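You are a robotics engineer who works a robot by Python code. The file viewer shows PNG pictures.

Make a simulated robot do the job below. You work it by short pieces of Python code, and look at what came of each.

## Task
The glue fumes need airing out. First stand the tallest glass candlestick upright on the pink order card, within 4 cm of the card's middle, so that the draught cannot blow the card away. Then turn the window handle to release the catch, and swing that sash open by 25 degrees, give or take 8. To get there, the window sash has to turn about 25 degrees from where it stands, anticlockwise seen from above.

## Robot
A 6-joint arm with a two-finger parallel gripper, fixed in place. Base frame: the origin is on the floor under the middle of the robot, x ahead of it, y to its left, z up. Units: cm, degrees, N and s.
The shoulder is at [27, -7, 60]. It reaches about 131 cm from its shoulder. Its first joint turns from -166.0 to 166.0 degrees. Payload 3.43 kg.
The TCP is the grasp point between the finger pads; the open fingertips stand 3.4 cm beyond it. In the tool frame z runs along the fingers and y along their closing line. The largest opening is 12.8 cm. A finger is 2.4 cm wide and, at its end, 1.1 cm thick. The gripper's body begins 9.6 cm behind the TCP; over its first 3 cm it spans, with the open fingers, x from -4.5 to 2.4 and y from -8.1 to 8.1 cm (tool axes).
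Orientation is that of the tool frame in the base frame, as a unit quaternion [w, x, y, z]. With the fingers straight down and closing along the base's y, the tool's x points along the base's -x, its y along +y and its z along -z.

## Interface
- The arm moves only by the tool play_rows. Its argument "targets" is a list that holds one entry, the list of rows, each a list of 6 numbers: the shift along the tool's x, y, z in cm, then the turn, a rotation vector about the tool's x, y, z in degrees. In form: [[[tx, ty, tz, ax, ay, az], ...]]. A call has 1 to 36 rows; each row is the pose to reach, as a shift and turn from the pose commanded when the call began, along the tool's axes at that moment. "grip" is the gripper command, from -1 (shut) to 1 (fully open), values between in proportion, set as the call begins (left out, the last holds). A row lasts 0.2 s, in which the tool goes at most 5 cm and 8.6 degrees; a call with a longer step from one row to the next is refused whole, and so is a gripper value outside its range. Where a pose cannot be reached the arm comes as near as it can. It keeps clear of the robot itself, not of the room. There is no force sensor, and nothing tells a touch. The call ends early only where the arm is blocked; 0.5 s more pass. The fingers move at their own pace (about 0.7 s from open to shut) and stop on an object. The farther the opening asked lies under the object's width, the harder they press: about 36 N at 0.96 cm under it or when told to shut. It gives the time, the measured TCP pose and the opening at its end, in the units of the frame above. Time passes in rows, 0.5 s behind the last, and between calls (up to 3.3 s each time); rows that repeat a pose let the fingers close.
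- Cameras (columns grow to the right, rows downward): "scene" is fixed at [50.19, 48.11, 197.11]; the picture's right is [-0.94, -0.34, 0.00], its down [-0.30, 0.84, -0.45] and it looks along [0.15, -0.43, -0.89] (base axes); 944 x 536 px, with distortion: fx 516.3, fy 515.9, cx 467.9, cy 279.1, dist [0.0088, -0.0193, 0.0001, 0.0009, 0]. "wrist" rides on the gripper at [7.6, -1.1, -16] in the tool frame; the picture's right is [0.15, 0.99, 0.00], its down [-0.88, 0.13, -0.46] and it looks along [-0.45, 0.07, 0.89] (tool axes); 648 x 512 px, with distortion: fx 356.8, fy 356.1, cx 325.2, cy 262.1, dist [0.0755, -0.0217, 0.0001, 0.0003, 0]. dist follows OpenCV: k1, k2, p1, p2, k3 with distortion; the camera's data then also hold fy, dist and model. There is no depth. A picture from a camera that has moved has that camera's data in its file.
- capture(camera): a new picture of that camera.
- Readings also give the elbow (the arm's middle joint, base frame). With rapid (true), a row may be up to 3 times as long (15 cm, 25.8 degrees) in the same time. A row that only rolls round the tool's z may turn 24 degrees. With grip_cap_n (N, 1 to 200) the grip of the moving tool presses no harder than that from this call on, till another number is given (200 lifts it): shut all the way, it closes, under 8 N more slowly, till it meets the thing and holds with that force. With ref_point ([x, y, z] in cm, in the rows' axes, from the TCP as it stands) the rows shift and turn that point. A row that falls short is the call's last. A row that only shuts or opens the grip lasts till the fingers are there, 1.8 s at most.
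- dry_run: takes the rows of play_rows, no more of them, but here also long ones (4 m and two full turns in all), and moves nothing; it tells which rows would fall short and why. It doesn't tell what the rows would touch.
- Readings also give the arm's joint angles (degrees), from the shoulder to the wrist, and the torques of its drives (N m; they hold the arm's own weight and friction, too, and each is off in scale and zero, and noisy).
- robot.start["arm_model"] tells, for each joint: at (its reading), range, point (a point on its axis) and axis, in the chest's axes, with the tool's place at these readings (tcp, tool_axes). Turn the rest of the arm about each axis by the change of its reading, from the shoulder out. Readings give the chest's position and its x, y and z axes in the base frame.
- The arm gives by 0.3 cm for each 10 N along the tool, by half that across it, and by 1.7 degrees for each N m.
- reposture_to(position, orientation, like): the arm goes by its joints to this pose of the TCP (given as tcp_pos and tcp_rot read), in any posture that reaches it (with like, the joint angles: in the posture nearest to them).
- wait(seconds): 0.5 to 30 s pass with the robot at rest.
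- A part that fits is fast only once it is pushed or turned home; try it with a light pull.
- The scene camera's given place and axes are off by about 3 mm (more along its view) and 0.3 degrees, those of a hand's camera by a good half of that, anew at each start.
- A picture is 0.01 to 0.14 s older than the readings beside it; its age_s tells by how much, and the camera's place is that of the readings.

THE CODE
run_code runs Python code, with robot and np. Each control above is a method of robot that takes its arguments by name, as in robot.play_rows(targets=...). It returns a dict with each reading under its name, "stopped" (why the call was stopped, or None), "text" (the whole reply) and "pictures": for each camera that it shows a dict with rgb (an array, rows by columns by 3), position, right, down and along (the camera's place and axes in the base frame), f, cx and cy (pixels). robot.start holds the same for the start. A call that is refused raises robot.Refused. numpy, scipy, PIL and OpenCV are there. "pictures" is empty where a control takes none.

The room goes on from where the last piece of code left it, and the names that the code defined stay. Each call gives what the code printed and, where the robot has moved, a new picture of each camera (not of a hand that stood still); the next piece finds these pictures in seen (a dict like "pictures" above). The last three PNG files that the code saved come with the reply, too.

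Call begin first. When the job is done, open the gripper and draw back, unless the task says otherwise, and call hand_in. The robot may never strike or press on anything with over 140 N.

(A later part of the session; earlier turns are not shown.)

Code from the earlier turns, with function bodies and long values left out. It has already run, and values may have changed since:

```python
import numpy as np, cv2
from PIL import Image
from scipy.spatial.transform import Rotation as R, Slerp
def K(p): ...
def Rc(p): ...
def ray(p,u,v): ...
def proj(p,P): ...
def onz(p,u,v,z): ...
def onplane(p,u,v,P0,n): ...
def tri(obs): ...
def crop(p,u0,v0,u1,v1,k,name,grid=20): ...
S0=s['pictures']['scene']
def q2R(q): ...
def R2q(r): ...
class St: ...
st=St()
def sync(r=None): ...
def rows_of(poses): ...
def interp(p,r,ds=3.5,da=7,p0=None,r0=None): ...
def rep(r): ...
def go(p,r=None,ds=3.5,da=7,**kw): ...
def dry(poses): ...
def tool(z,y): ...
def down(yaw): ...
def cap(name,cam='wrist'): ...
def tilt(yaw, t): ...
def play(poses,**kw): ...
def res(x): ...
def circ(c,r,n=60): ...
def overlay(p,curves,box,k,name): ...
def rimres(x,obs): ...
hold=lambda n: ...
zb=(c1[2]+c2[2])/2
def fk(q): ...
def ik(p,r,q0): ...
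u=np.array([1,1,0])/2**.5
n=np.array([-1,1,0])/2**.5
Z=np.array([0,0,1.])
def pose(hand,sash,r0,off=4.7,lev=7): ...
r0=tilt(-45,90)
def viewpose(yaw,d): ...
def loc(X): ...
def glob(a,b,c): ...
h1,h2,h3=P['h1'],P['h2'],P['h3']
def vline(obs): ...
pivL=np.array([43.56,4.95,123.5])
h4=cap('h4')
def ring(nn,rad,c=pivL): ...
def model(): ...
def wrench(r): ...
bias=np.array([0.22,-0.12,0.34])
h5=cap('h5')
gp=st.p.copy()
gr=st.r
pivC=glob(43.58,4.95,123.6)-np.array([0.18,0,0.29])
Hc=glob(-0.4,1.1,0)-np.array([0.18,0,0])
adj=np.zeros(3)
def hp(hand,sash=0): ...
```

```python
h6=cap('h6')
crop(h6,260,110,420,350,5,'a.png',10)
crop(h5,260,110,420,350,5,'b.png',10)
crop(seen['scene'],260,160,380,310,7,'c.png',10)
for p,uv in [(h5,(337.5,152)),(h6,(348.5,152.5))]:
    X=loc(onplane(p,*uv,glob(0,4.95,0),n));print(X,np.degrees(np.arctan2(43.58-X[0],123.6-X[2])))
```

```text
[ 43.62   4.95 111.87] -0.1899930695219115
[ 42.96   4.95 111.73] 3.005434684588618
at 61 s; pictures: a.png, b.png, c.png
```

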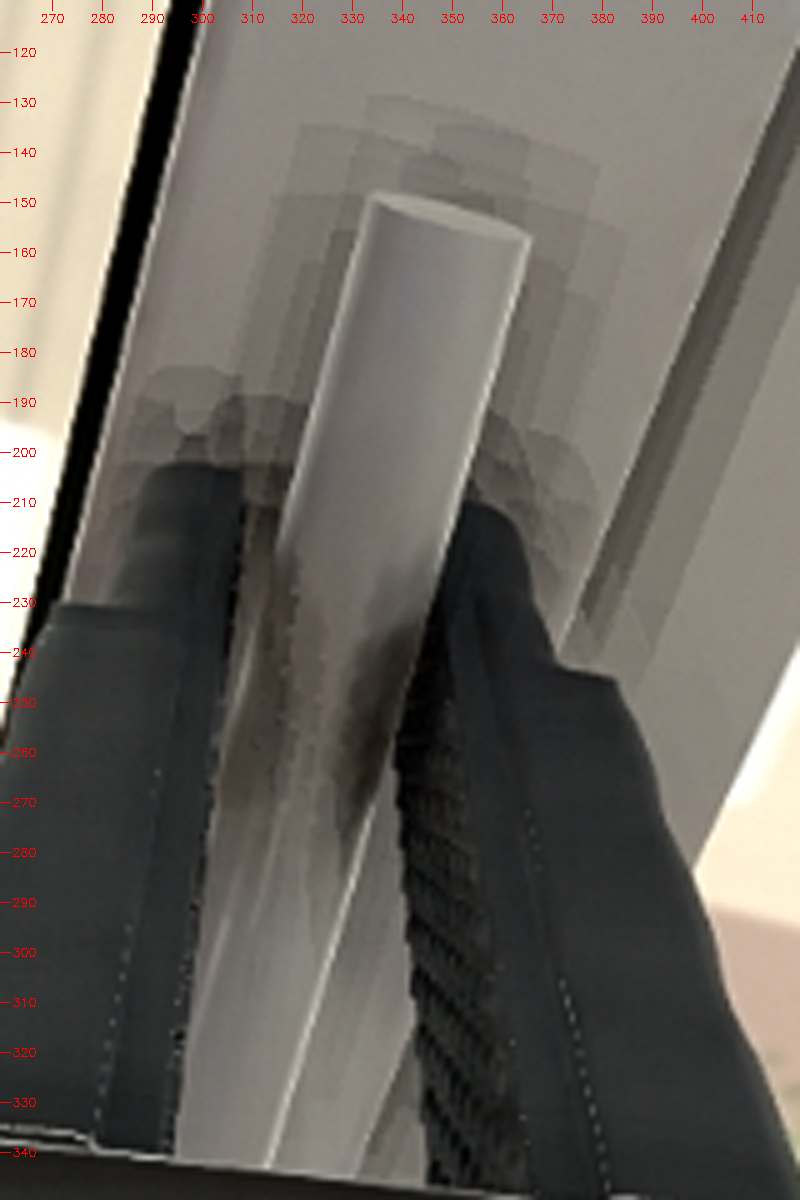

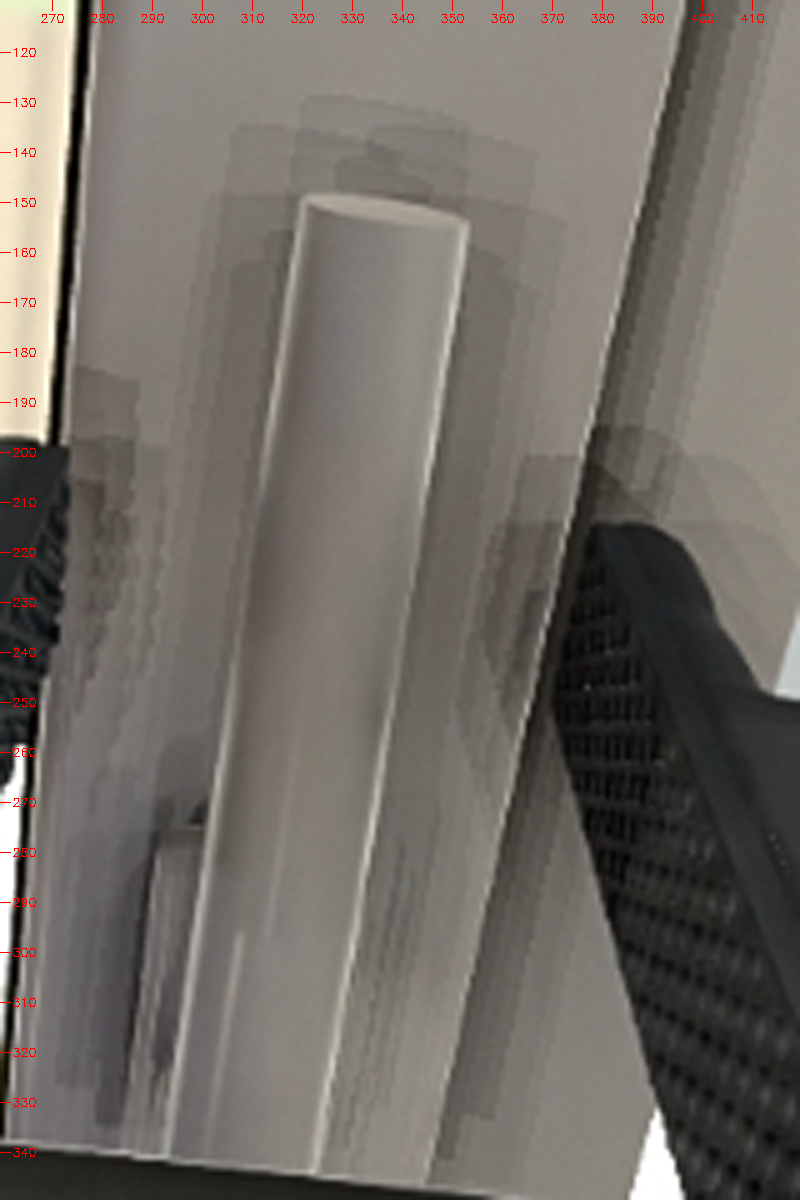

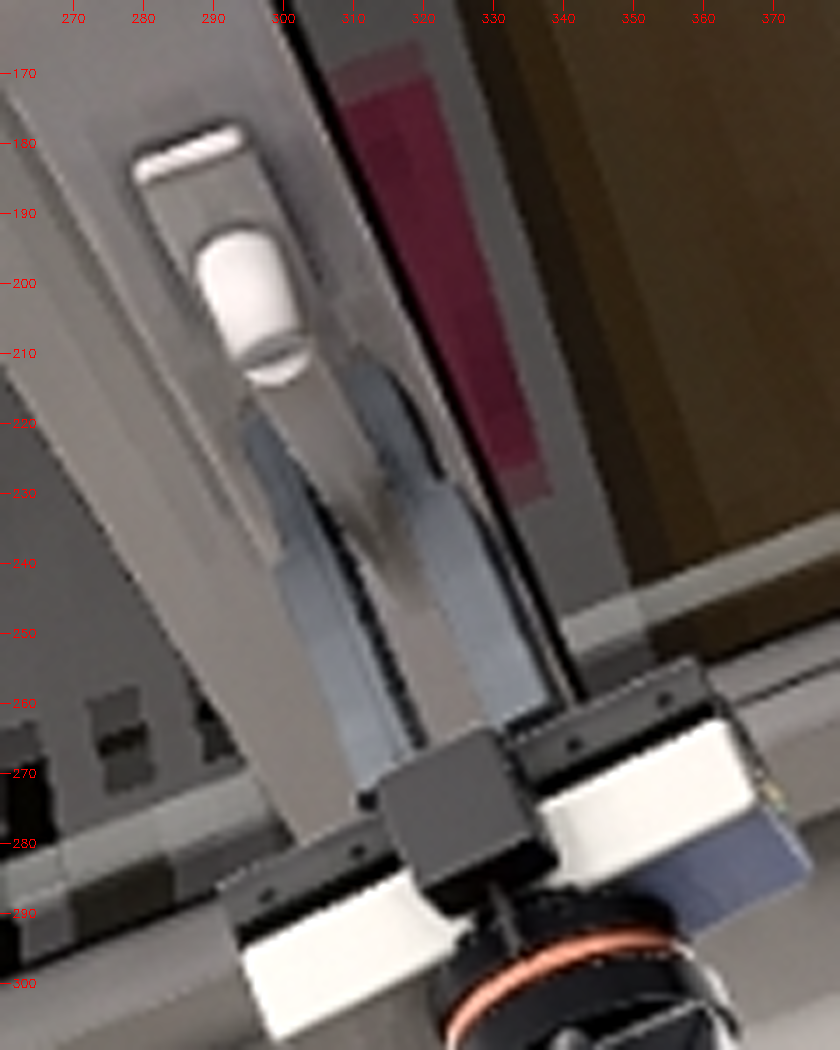

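```python
def state():
    F,M=wrench(st.last);L=loc(st.last['tcp_pos']);d=L-np.array([43.6,4.95,123.6])
    tq=(F[0]*d[2]-F[2]*d[0])/100+M[1]
    ang=np.degrees(np.arctan2(-d[0],-d[2]))
    rad=np.array([d[0],0,d[2]]);rad/=np.linalg.norm(rad)
    print('   lever angle %.1f torque %.2f radial F %.1f radius %.2f'%(ang,tq,F@rad,np.hypot(d[0],d[2])));return ang,tq,F
for a in (13,16,20):
    play([hp(a-1.5),hp(a),hp(a)]);ang,tq,F=state()
    if tq>3.3: break
```

```text
t 61.9 pos [93.21, 9.93, 116.53] err [0.73 0.73 0.19] roterr [ 1.09 -1.46  0.69] w 1.86 stop None
  q [-35.6, 5.5, 0.0, 89.5, -91.3, 79.9, 84.0] tq [9.41, -33.59, -1.16, -9.27, 0.07, 5.62, -1.02] elbow [35.1, -1.1, 116.6]
   F(u,n,z) [-23.3   -2.82  -1.24] M [0.51 0.88 0.23] loc [ 42.91   5.14 116.53]
   lever angle 5.5 torque 2.52 radial F 3.5 radius 7.10
t 62.6 pos [92.79, 9.81, 116.68] err [0.57 0.87 0.25] roterr [ 0.81 -1.32  0.74] w 1.87 stop None
  q [-35.6, 5.1, 0.0, 89.9, -91.3, 79.9, 80.8] tq [11.1, -34.8, -1.36, -10.03, -0.87, 6.08, -0.84] elbow [34.89, -1.27, 116.88]
   F(u,n,z) [-24.86  -4.9   -0.43] M [-0.31  0.69  0.26] loc [ 42.53   5.35 116.68]
   lever angle 8.8 torque 2.40 radial F 4.2 radius 7.00
t 63.5 pos [92.63, 9.42, 116.74] err [0.74 0.81 0.16] roterr [ 1.07 -1.52  0.42] w 1.87 stop None
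  q [-35.5, 4.8, 0.0, 90.2, -91.2, 80.1, 77.1] tq [10.18, -34.78, -1.2, -10.73, -1.12, 5.5, -1.02] elbow [34.53, -1.65, 116.75]
   F(u,n,z) [-23.66  -4.54   1.33] M [-0.03  0.87  0.55] loc [ 42.14   5.19 116.74]
   lever angle 12.0 torque 2.51 radial F 3.6 radius 7.01
at 63 s; pictures: scene, wrist
```

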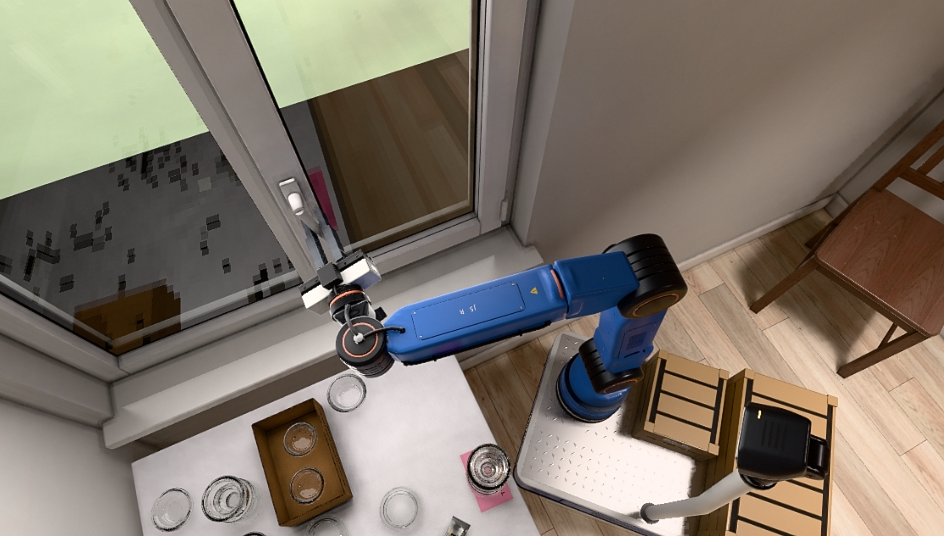

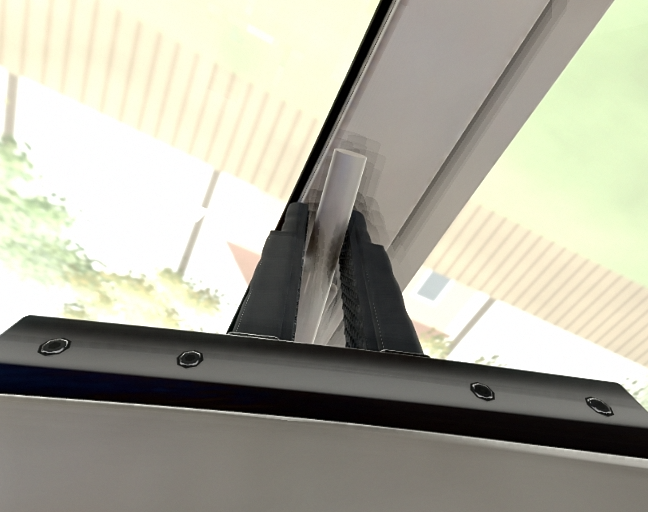

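```python
def hp(hand,sash=0,lag=0):
    Rh=R.from_rotvec(n*np.radians(hand));Rs=R.from_rotvec(Z*np.radians(sash))
    p=pivC+Rh.apply(gp-pivC)
    return Hc+Rs.apply(p-Hc)+adj,Rs*R.from_rotvec(n*np.radians(hand-lag))*gr
cur=20
for a in (32,44,56,68,80,88):
    play([hp(x,0,min(4,(x-20)/3)) for x in np.linspace(cur,a,5)[1:]]+[hp(a,0,4)]);cur=a;ang,tq,F=state()
    if tq>3.6 or np.linalg.norm(F)>45 or ang>84: break
```

```text
t 64.7 pos [91.57, 8.38, 117.02] err [ 0.64  0.73 -0.21] roterr [ 0.77 -0.89  0.58] w 1.84 stop None
  q [-35.3, 3.4, 0.0, 91.2, -90.9, 79.7, 68.1] tq [11.74, -38.65, -1.22, -13.34, -2.25, 6.23, -0.92] elbow [33.5, -2.5, 116.89]
   F(u,n,z) [-27.48  -5.68   5.87] M [-0.06  0.77  0.88] loc [ 40.66   5.2  117.02]
   lever angle 24.1 torque 2.75 radial F 5.9 radius 7.21
t 66.0 pos [90.74, 7.55, 117.91] err [ 0.64  0.73 -0.23] roterr [ 1.04 -0.85  0.67] w 1.8 stop None
  q [-35.1, 2.1, 0.0, 91.7, -90.7, 79.5, 55.2] tq [10.52, -39.55, -1.08, -17.14, -4.6, 5.09, -0.85] elbow [32.21, -3.22, 117.09]
   F(u,n,z) [-23.71  -6.59  12.4 ] M [-0.66  0.69  1.22] loc [ 39.48   5.2  117.91]
   lever angle 35.9 torque 2.55 radial F 3.8 radius 7.02
t 67.2 pos [89.93, 6.75, 118.68] err [ 0.52  0.62 -0.6 ] roterr [ 1.   -1.01  0.42] w 1.82 stop None
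  q [-34.9, 1.2, 0.0, 91.7, -90.5, 79.4, 42.5] tq [7.54, -39.41, -1.59, -20.02, -6.14, 3.86, -0.92] elbow [31.48, -3.81, 117.25]
   F(u,n,z) [-18.91  -4.33  17.72] M [-0.73  0.76  1.26] loc [ 38.35   5.21 118.68]
   lever angle 46.9 torque 2.62 radial F 1.7 radius 7.20
t 68.4 pos [89.38, 6.09, 119.97] err [ 0.47  0.46 -0.63] roterr [ 0.91 -0.74  0.21] w 1.84 stop None
  q [-34.7, 0.5, 0.0, 91.1, -90.2, 79.4, 28.9] tq [4.35, -36.29, -1.71, -21.86, -7.78, 1.71, -0.8] elbow [31.33, -4.13, 117.23]
   F(u,n,z) [-10.96  -3.73  20.77] M [-1.51  0.64  1.33] loc [ 37.49   5.13 119.97]
   lever angle 59.3 torque 2.31 radial F -1.2 radius 7.11
t 69.6 pos [88.73, 5.55, 121.9] err [ 0.11  0.21 -0.13] roterr [0.8  0.06 0.53] w 1.66 stop None
  q [-34.6, -0.1, 0.0, 89.2, -89.4, 79.2, 13.6] tq [-0.19, -33.48, -1.55, -24.68, -9.21, -0.98, -0.57] elbow [30.63, -4.3, 117.13]
   F(u,n,z) [-1.22 -1.41 26.08] M [-1.65  0.4   1.25] loc [ 36.65   5.21 121.9 ]
   lever angle 76.3 torque 2.23 radial F -5.0 radius 7.16
t 70.6 pos [88.69, 5.28, 123.01] err [ 0.15  0.02 -0.01] roterr [0.59 0.19 0.09] w 1.65 stop None
  q [-34.6, -0.1, 0.0, 88.0, -89.2, 79.4, 4.2] tq [-0.97, -32.62, -1.25, -25.34, -10.16, -2.43, -0.28] elbow [30.63, -4.3, 117.13]
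   F(u,n,z) [ 1.3  -2.74 26.87] M [-2.54  0.11  1.85] loc [ 36.43   5.05 123.01]
   lever angle 85.3 torque 2.03 radial F -3.5 radius 7.19
at 71 s; pictures: scene, wrist
```

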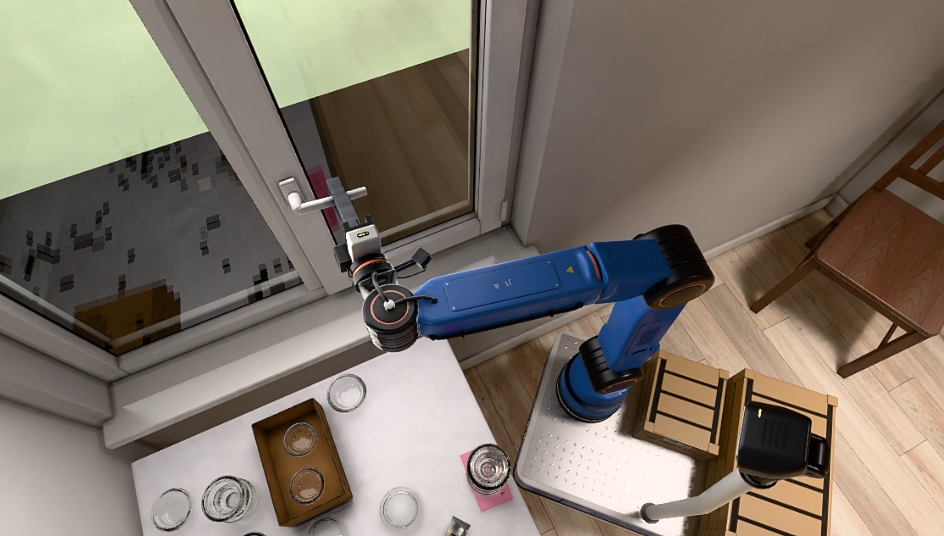

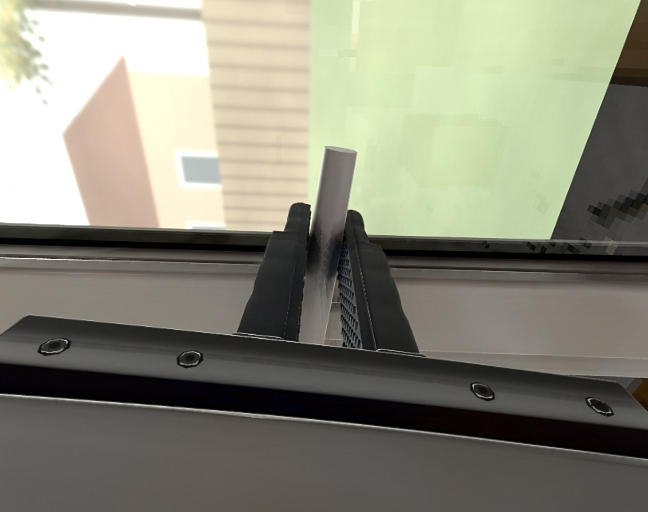

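```python
for a in (91,93.5):
    play([hp(a,0,3),hp(a,0,3)]);cur=a;ang,tq,F=state()
    if tq>3.2 or ang>89.5: break
h7=cap('h7')
X=loc(onplane(h7,340,150,glob(0,4.95,0),n));print(X,np.degrees(np.arctan2(43.58-X[0],123.6-X[2])))
play([hp(cur-2,0,1.5),hp(cur-4,0,0),hp(cur-4,0,0)]);cur-=4;ang,tq,F=state()
```

```text
t 71.3 pos [88.64, 5.25, 123.5] err [ 0.1  -0.01  0.1 ] roterr [ 0.47  0.26 -0.06] w 1.65 stop None
  q [-34.6, 0.0, 0.0, 87.4, -89.1, 79.6, -0.4] tq [-1.08, -30.01, -1.37, -24.17, -9.01, -2.55, -0.49] elbow [30.51, -4.3, 117.31]
   F(u,n,z) [ 3.88 -3.19 25.8 ] M [-1.62  0.33  1.3 ] loc [ 36.37   5.06 123.5 ]
   lever angle 89.2 torque 2.19 radial F -4.2 radius 7.23
t 72.1 pos [88.61, 5.26, 123.6] err [ 0.07 -0.   -0.11] roterr [ 0.7  -0.12 -0.03] w 1.65 stop None
  q [-34.6, 0.1, 0.0, 87.0, -89.2, 79.7, -2.8] tq [-2.77, -31.07, -1.5, -22.52, -8.43, -2.0, -0.53] elbow [30.51, -4.3, 117.31]
   F(u,n,z) [-0.11  1.85 22.1 ] M [-1.94  0.37  1.74] loc [ 36.36   5.09 123.6 ]
   lever angle 90.0 torque 1.97 radial F 0.1 radius 7.24
[ 31.7    4.95 123.78] 90.8609682292106
t 72.7 pos [88.61, 5.26, 123.59] err [0.07 0.   0.38] roterr [-0.04  0.22 -0.03] w 1.65 stop None
  q [-34.5, 0.0, 0.0, 87.3, -89.5, 79.5, -2.3] tq [-0.44, -23.79, -1.22, -16.94, -4.9, -1.37, -0.24] elbow [30.51, -4.3, 117.31]
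   F(u,n,z) [ 1.17 -2.03 11.58] M [-1.01  0.09  0.99] loc [ 36.36   5.09 123.59]
   lever angle 89.9 torque 0.93 radial F -1.2 radius 7.24
at 73 s; pictures: scene, wrist
```

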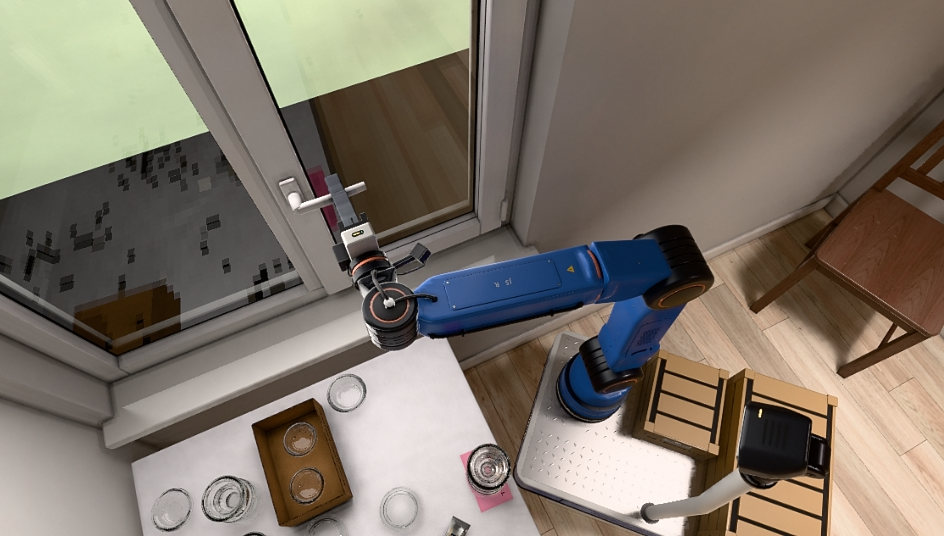

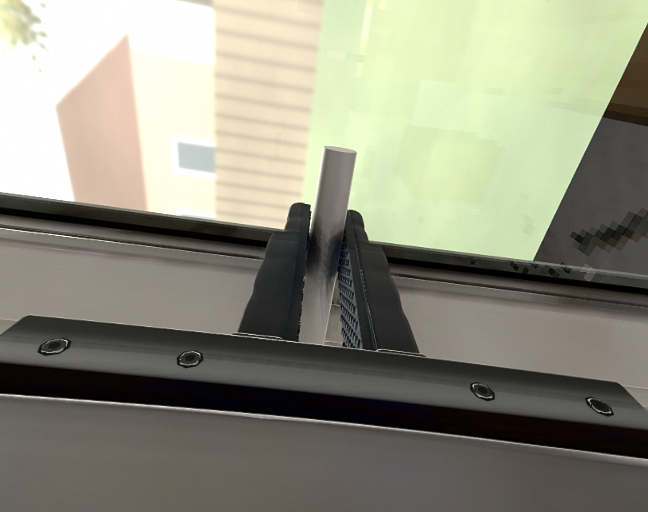

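```python
adj=np.array([0,0,-0.25])
play([hp(cur),hp(cur)]);state()
p_closed=np.array(st.last['tcp_pos'])
Hm=glob(-0.4,1.1,0)
def sash_angle():
    a=p_closed-Hm;b=np.array(st.last['tcp_pos'])-Hm
    return np.degrees(np.arctan2(b[1],b[0])-np.arctan2(a[1],a[0])),np.hypot(*b[:2])-np.hypot(*a[:2])
for sa in (0.7,1.4,2.2,3.2):
    play([hp(cur,sa),hp(cur,sa)]);F,M=wrench(st.last);print('   sash',sash_angle())
    if np.linalg.norm(F)>32: break
```

```text
t 73.2 pos [88.61, 5.26, 123.59] err [0.07 0.   0.63] roterr [-0.12  0.01 -0.03] w 1.65 stop None
  q [-34.5, 0.0, 0.0, 87.4, -89.6, 79.4, -2.2] tq [0.99, -23.38, -1.12, -14.66, -3.57, -0.23, -0.18] elbow [30.71, -4.3, 117.3]
   F(u,n,z) [-2.54 -2.03  6.77] M [-0.82  0.03  0.85] loc [ 36.36   5.09 123.59]
   lever angle 89.9 torque 0.52 radial F 2.5 radius 7.24
t 73.9 pos [88.51, 5.5, 123.63] err [ 0.33 -0.04  0.67] roterr [-0.17 -0.1  -0.11] w 1.65 stop None
  q [-34.7, -0.3, 0.0, 87.7, -89.7, 79.2, -2.0] tq [-1.62, -23.91, -1.46, -15.03, -3.69, -0.33, -0.19] elbow [30.58, -4.33, 117.51]
   F(u,n,z) [-2.37  2.76  7.39] M [-0.79  0.04  0.9 ] loc [ 36.46   5.33 123.63]
   sash (np.float64(0.3526148258260258), np.float64(0.12506992213055668))
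t 74.4 pos [87.99, 5.76, 123.74] err [ 0.17 -0.06  0.78] roterr [-0.03 -0.22  0.09] w 1.65 stop None
  q [-35.2, -0.8, 0.0, 88.3, -89.7, 78.7, -1.9] tq [0.02, -21.54, -1.21, -14.16, -3.22, -0.61, -0.15] elbow [30.01, -5.02, 117.47]
   F(u,n,z) [-1.3 -1.2  5.9] M [-0.71 -0.02  0.95] loc [ 36.27   5.88 123.74]
   sash (np.float64(1.2339845187512), np.float64(0.009705251927776715))
t 74.9 pos [87.62, 6.09, 123.8] err [ 0.21 -0.04  0.84] roterr [-0.1  -0.07  0.16] w 1.65 stop None
  q [-35.7, -1.4, 0.0, 88.9, -89.6, 78.3, -1.9] tq [-0.44, -20.13, -1.69, -13.24, -2.67, -0.8, -0.12] elbow [29.53, -5.15, 117.27]
   F(u,n,z) [-1.38 -0.73  4.11] M [-0.61 -0.05  1.18] loc [ 36.25   6.38 123.8 ]
   sash (np.float64(1.9992148670174243), np.float64(0.048973503951600605))
t 75.5 pos [87.06, 6.54, 123.81] err [0.17 0.03 0.85] roterr [ 0.08 -0.09  0.33] w 1.65 stop None
  q [-36.3, -2.1, 0.0, 89.6, -89.6, 77.8, -1.9] tq [0.8, -20.11, -1.23, -13.32, -2.44, -0.17, -0.16] elbow [28.82, -5.72, 117.48]
   F(u,n,z) [-2.41 -1.83  4.33] M [-0.29 -0.01  0.84] loc [ 36.17   7.09 123.81]
   sash (np.float64(3.109401984923165), np.float64(0.08075350283469618))
at 76 s; pictures: scene, wrist
```

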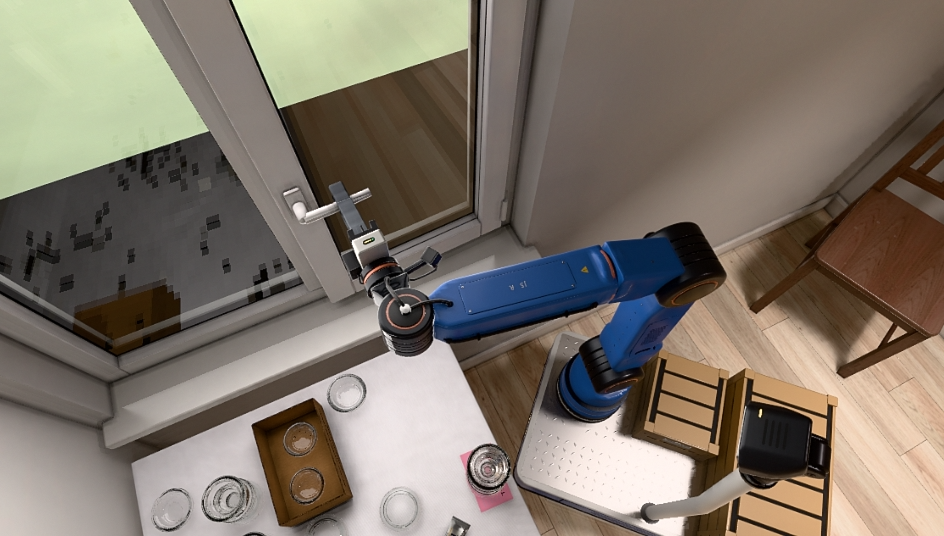

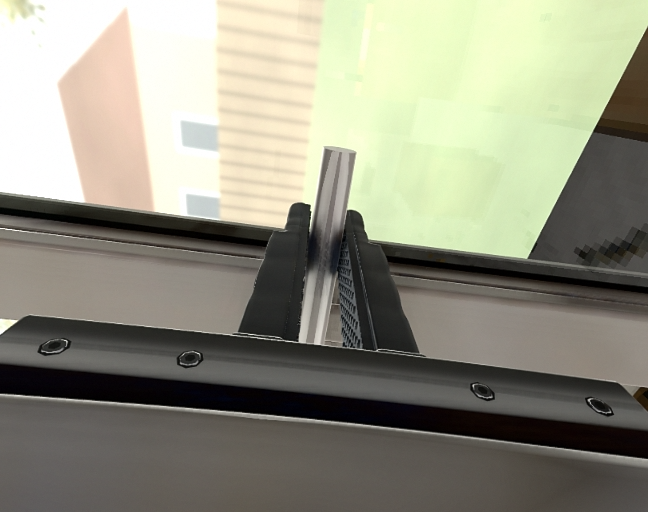

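```python
cs=3.2
for sa in (8,14,20,25):
    play([hp(cur,x) for x in np.linspace(cs,sa,6)[1:]]+[hp(cur,sa)]);cs=sa;F,M=wrench(st.last);print('   sash',sash_angle())
    if np.linalg.norm(F)>28: break
```

```text
t 76.9 pos [84.27, 8.26, 123.68] err [-0.03  0.05  0.72] roterr [-0.   -0.14  0.35] w 1.65 stop None
  q [-39.1, -5.2, 0.0, 92.8, -89.5, 75.8, -1.8] tq [0.16, -12.64, -1.42, -8.44, 0.4, 0.77, -0.24] elbow [26.49, -7.41, 117.48]
   F(u,n,z) [-2.06  0.93 -4.16] M [ 0.53  0.17 -0.13] loc [ 35.41  10.28 123.68]
   sash (np.float64(8.182944715284497), np.float64(-0.005349592856482843))
t 78.3 pos [80.94, 10.06, 123.72] err [0.07 0.03 0.76] roterr [-0.11 -0.31  0.51] w 1.65 stop None
  q [-42.8, -9.2, 0.0, 96.8, -89.7, 73.4, -1.7] tq [1.36, -8.97, -1.3, -8.53, 0.16, 0.39, -0.08] elbow [23.44, -10.24, 117.14]
   F(u,n,z) [-1.08 -2.76 -4.18] M [ 0.26 -0.    0.2 ] loc [ 34.33  13.91 123.72]
   sash (np.float64(14.047851367202867), np.float64(0.041291032661312954))
t 79.7 pos [77.37, 11.41, 123.75] err [ 0.09 -0.07  0.79] roterr [-0.2  -0.49  0.33] w 1.65 stop None
  q [-46.6, -13.1, 0.0, 100.3, -89.6, 71.2, -2.3] tq [-0.61, -2.7, -1.52, -8.58, -0.02, -0.35, -0.25] elbow [21.15, -13.29, 116.99]
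   F(u,n,z) [ 4.72  0.14 -2.94] M [ 0.35  0.23 -0.62] loc [ 32.76  17.39 123.75]
   sash (np.float64(19.9628509896809), np.float64(-0.031000163522485025))
t 81.0 pos [74.28, 12.15, 123.69] err [ 0.1  -0.24  0.73] roterr [-0.12 -0.47  0.19] w 1.65 stop None
  q [-49.7, -16.5, 0.0, 103.0, -89.3, 69.5, -3.0] tq [1.02, -3.62, -1.16, -8.13, 0.44, 0.61, -0.21] elbow [19.06, -16.09, 116.31]
   F(u,n,z) [-1.8  -2.11 -4.48] M [0.49 0.3  0.23] loc [ 31.1   20.1  123.69]
   sash (np.float64(24.896468781169517), np.float64(-0.19223593742831468))
at 81 s; pictures: scene, wrist
```

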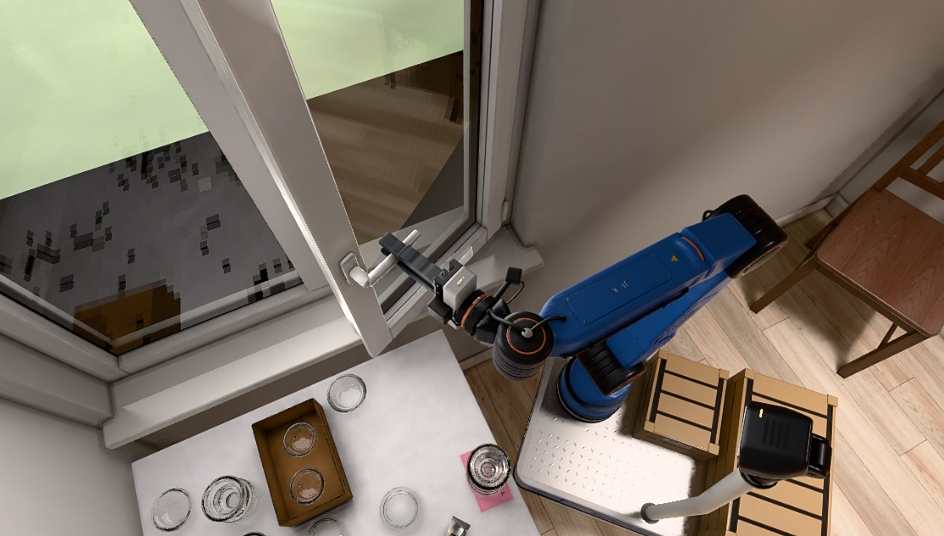

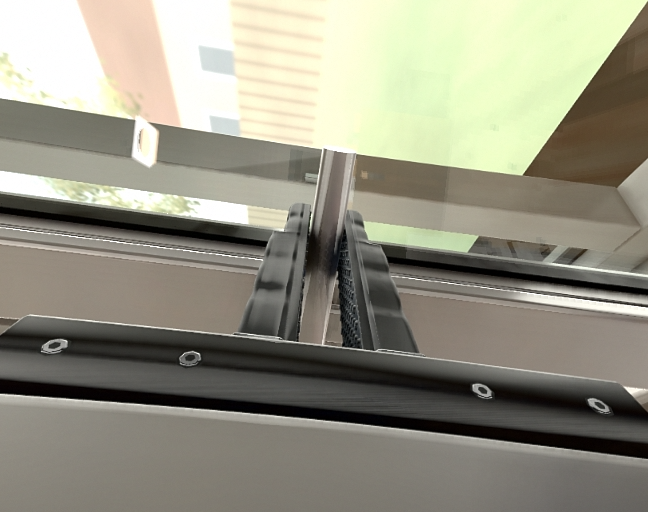

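```python
play(hold(3),grip=-0.6)
play(hold(4),grip=0.0)
back=st.p-st.r.apply([0,0,11])
ps=interp(back,st.r,ds=1.5)
r=dry(ps)
print(ik(back,st.r,st.last['joint angles']))
if 'every row is in reach' in r['text']:
    play(ps)
S5=cap('s5','scene')
crop(S5,320,200,530,380,6,'a.png',10)
```

```text
t 82.6 pos [74.21, 12.35, 123.33] err [ 0.03 -0.04  0.37] roterr [-0.15 -0.    0.3 ] w 2.58 stop None
  q [-49.7, -16.6, 0.0, 103.3, -89.1, 69.4, -2.9] tq [0.2, -4.54, -1.5, -10.52, -0.93, -0.08, -0.18] elbow [19.06, -16.09, 116.31]
t 84.2 pos [74.28, 12.32, 123.33] err [ 0.1  -0.07  0.37] roterr [-0.15 -0.    0.3 ] w 6.37 stop None
  q [-49.8, -16.5, 0.0, 103.2, -89.0, 69.6, -3.0] tq [-0.03, -4.76, -1.26, -10.9, -1.06, -0.04, -0.11] elbow [19.2, -15.99, 116.07]
every row is in reach
(array([-67.51, -18.48,   0.  , 105.25, -89.86,  87.51,  -2.73]), np.float64(4.194988094111045e-12))
t 86.3 pos [64.04, 16.0, 123.28] err [ 0.2  -0.16  0.32] roterr [-0.15 -0.    0.3 ] w 6.37 stop None
  q [-67.2, -18.7, 0.0, 104.9, -90.0, 86.9, -3.3] tq [-0.44, -2.38, -1.15, -10.87, -1.16, 0.13, -0.26] elbow [21.7, -19.86, 115.83]
at 86 s; pictures: scene, wrist, a.png
```

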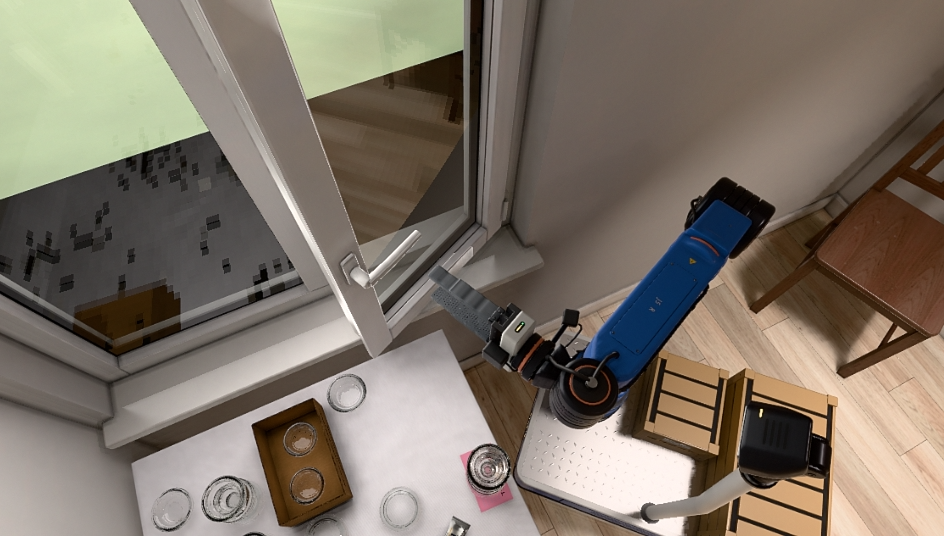

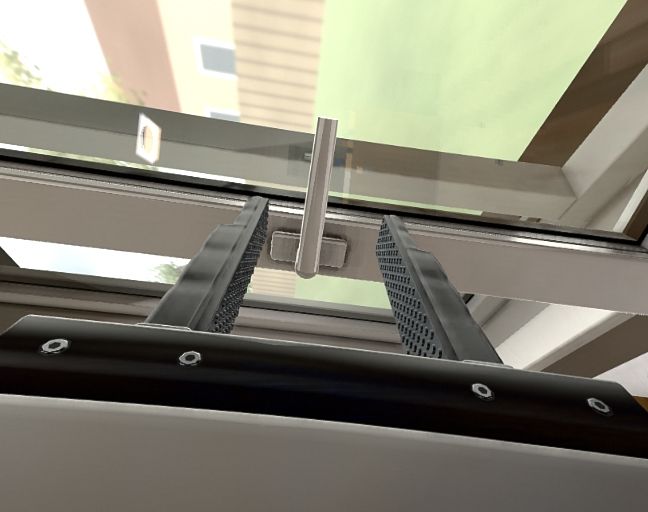

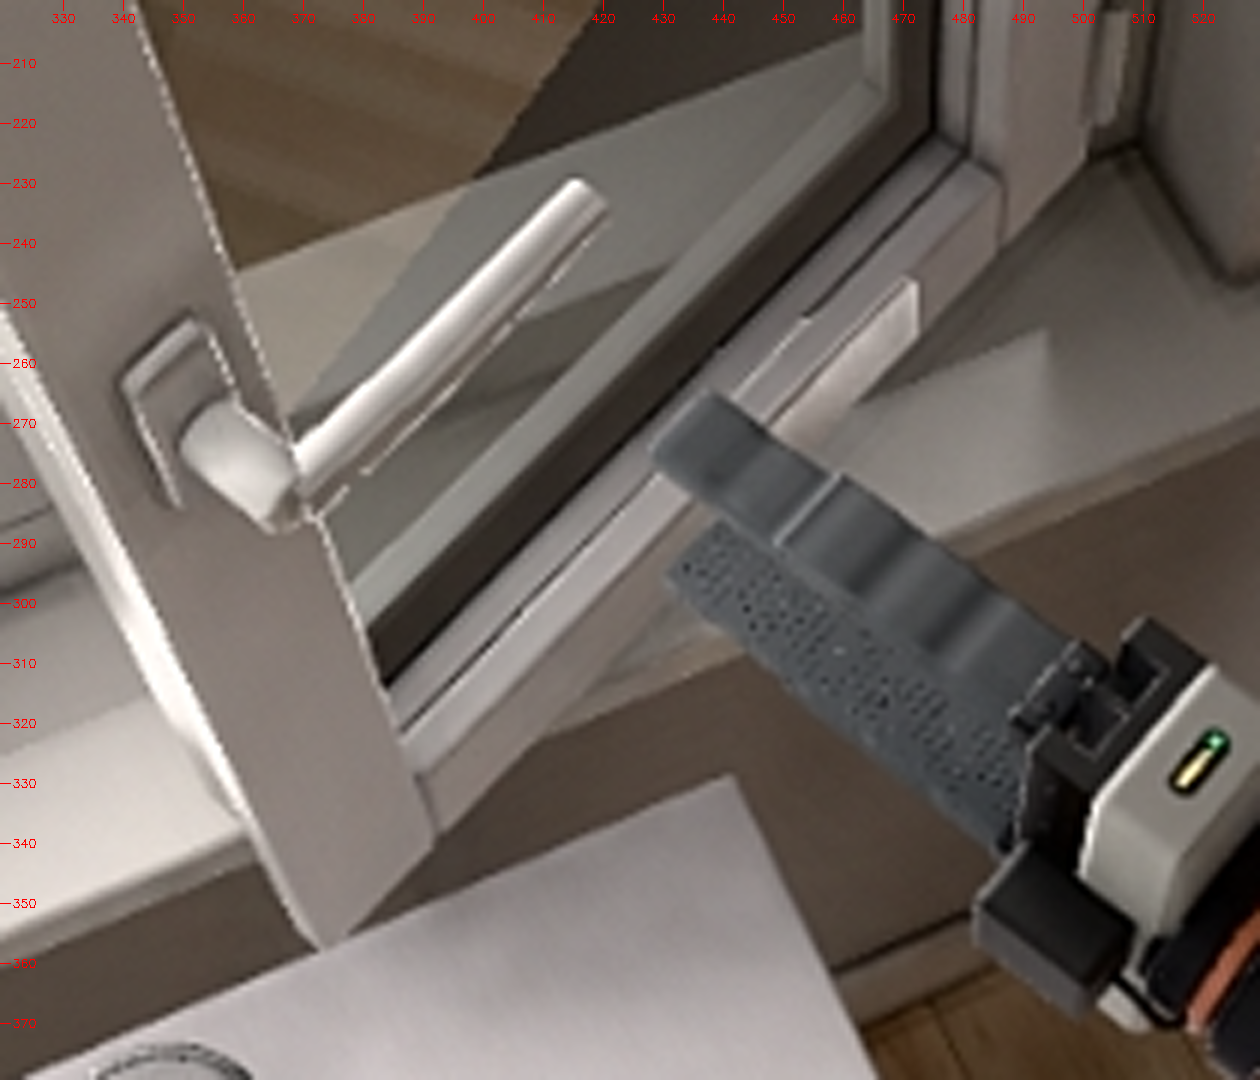

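```python
back=st.p-st.r.apply([0,0,6])+np.array([0,2,0])
ps=interp(back,st.r,ds=2)
r=dry(ps)
if 'every row is in reach' in r['text']: play(ps,grip=1)
else: play(hold(4),grip=1)
robot.wait(seconds=10)
S6=cap('s6','scene')
d=onz(S5,374.5,358.5,zb)-onz(S5,500.5,225.5,zb);print('sash angle',np.degrees(np.arctan2(d[1],d[0]))-44.8,np.linalg.norm(d))
g=lambda p:cv2.cvtColor(p['rgb'],cv2.COLOR_RGB2GRAY).astype(np.float32)
m=cv2.matchTemplate(g(S6)[220:310,320:410],g(S5)[245:295,335:385],cv2.TM_CCOEFF_NORMED);print('handle shift px',np.array(cv2.minMaxLoc(m)[3])-[15,25])
print('rim centre',onz(S6,488.5,466,91.7),'card',(onz(S6,460.5,455,75.5)+onz(S6,512.5,498,75.5))/2)
a=np.vstack([S0['rgb'][350:536,120:560],S6['rgb'][350:536,120:560]])
Image.fromarray(a).resize((1540,1302),Image.LANCZOS).save('a.png')
```

```text
every row is in reach
t 87.6 pos [58.33, 20.17, 123.35] err [ 0.13 -0.04  0.39] roterr [0.09 0.07 0.42] w 12.8 stop None
  q [-77.9, -16.6, 0.0, 103.2, -90.5, 97.5, -2.9] tq [0.49, -3.69, -1.44, -10.18, -1.17, -0.15, -0.22] elbow [24.53, -18.99, 116.03]
sash angle 25.25303974357861 47.20274790805229
handle shift px [0 0]
rim centre [50.89 34.33 91.7 ] card [50.84 34.41 75.5 ]
at 98 s; pictures: scene, wrist, a.png
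```

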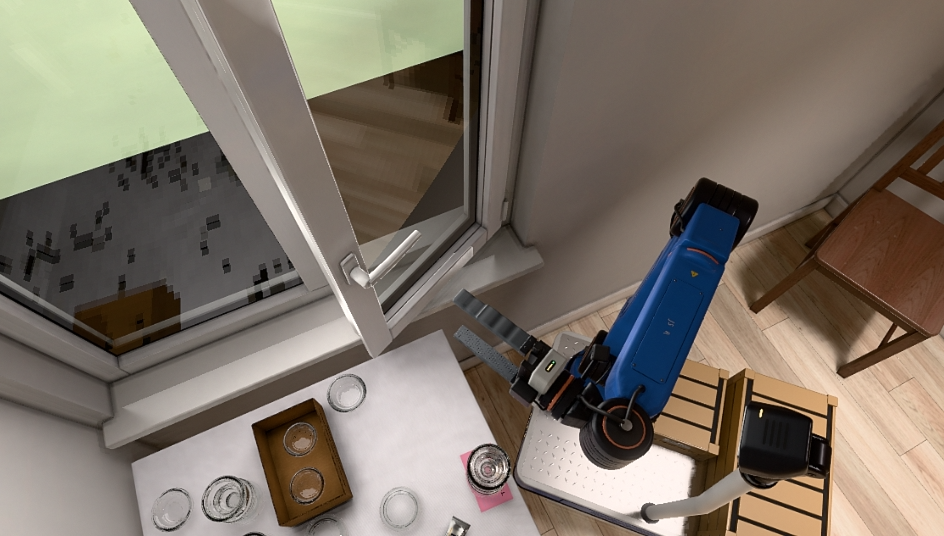

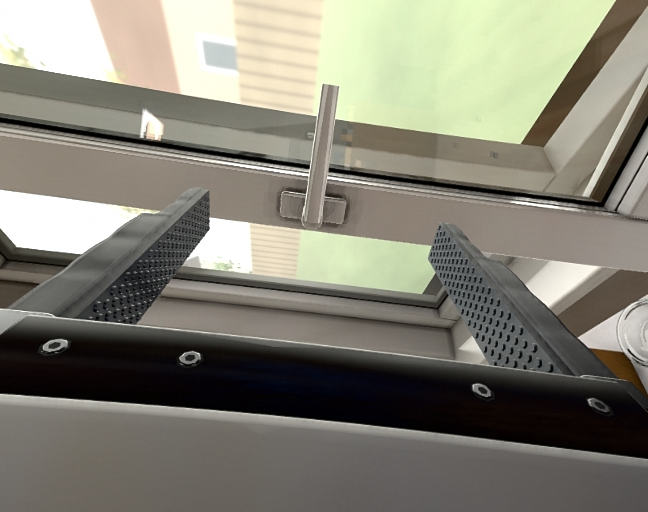

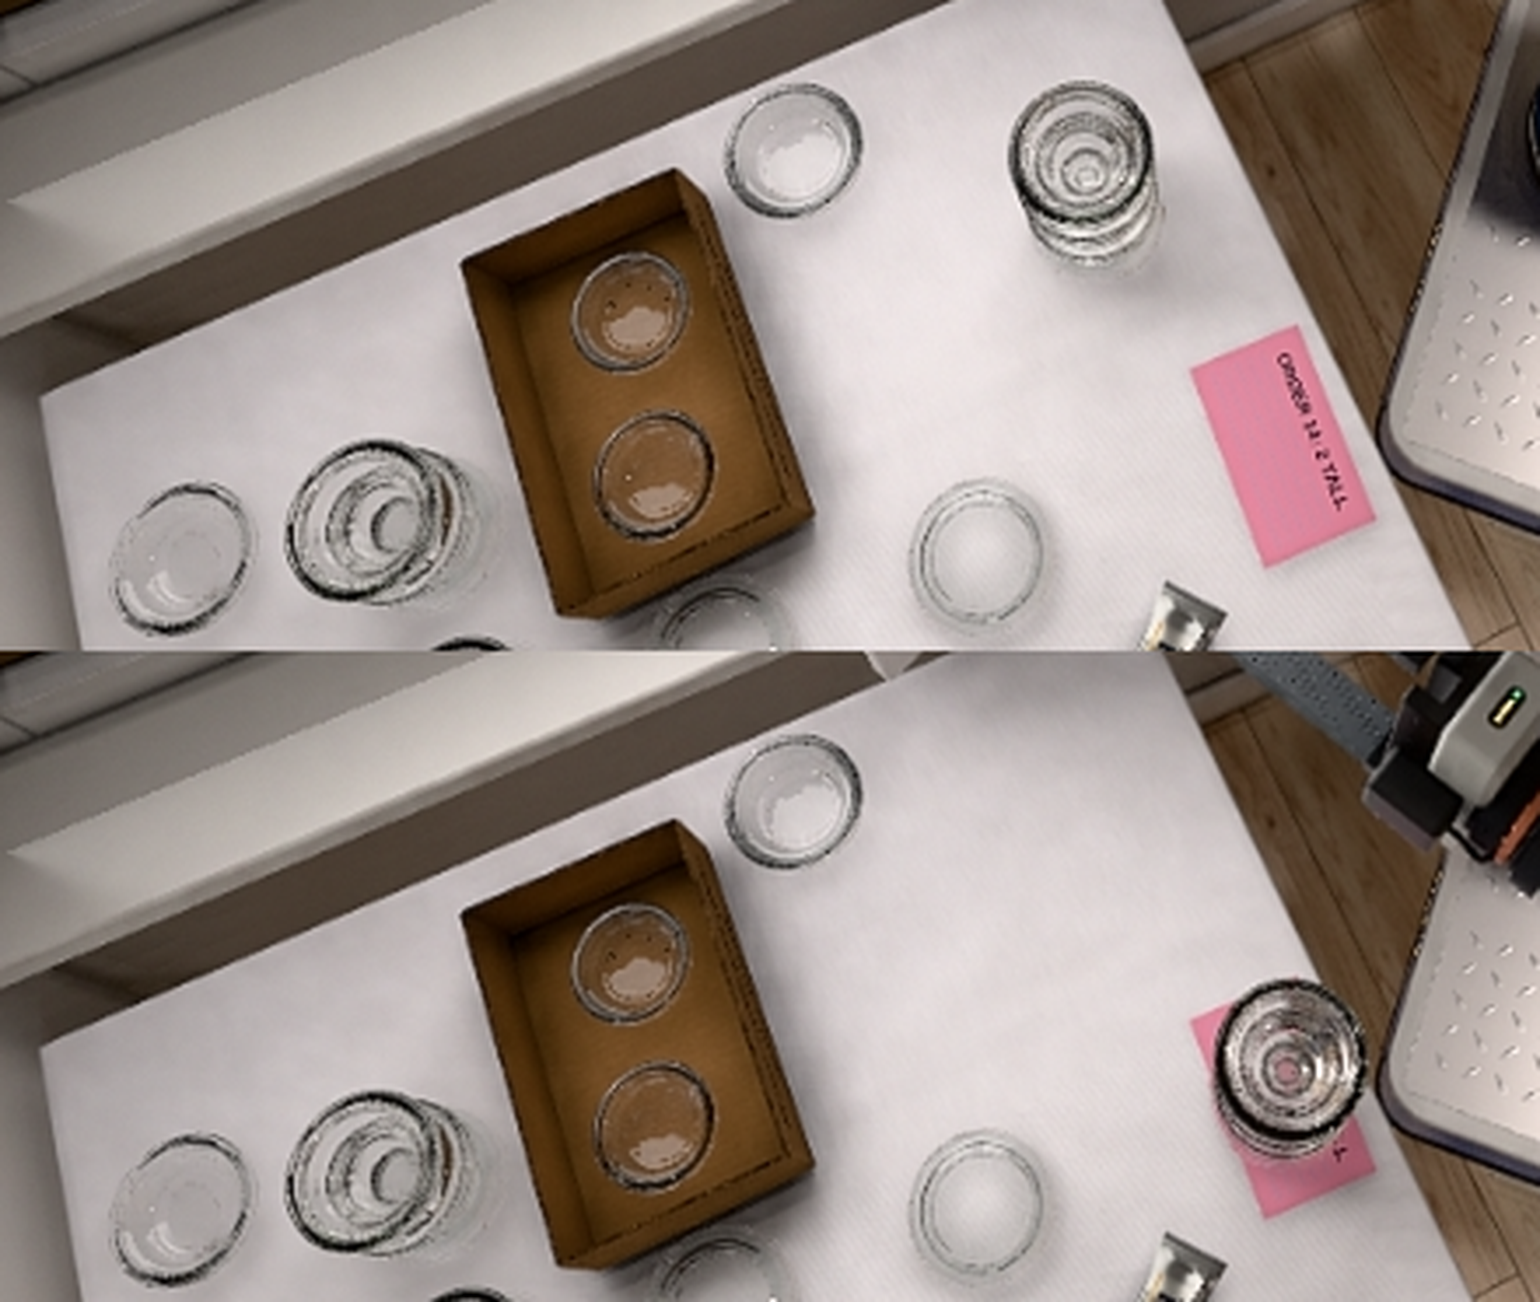

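Request:
hand_in()

```text
Handed in.
```

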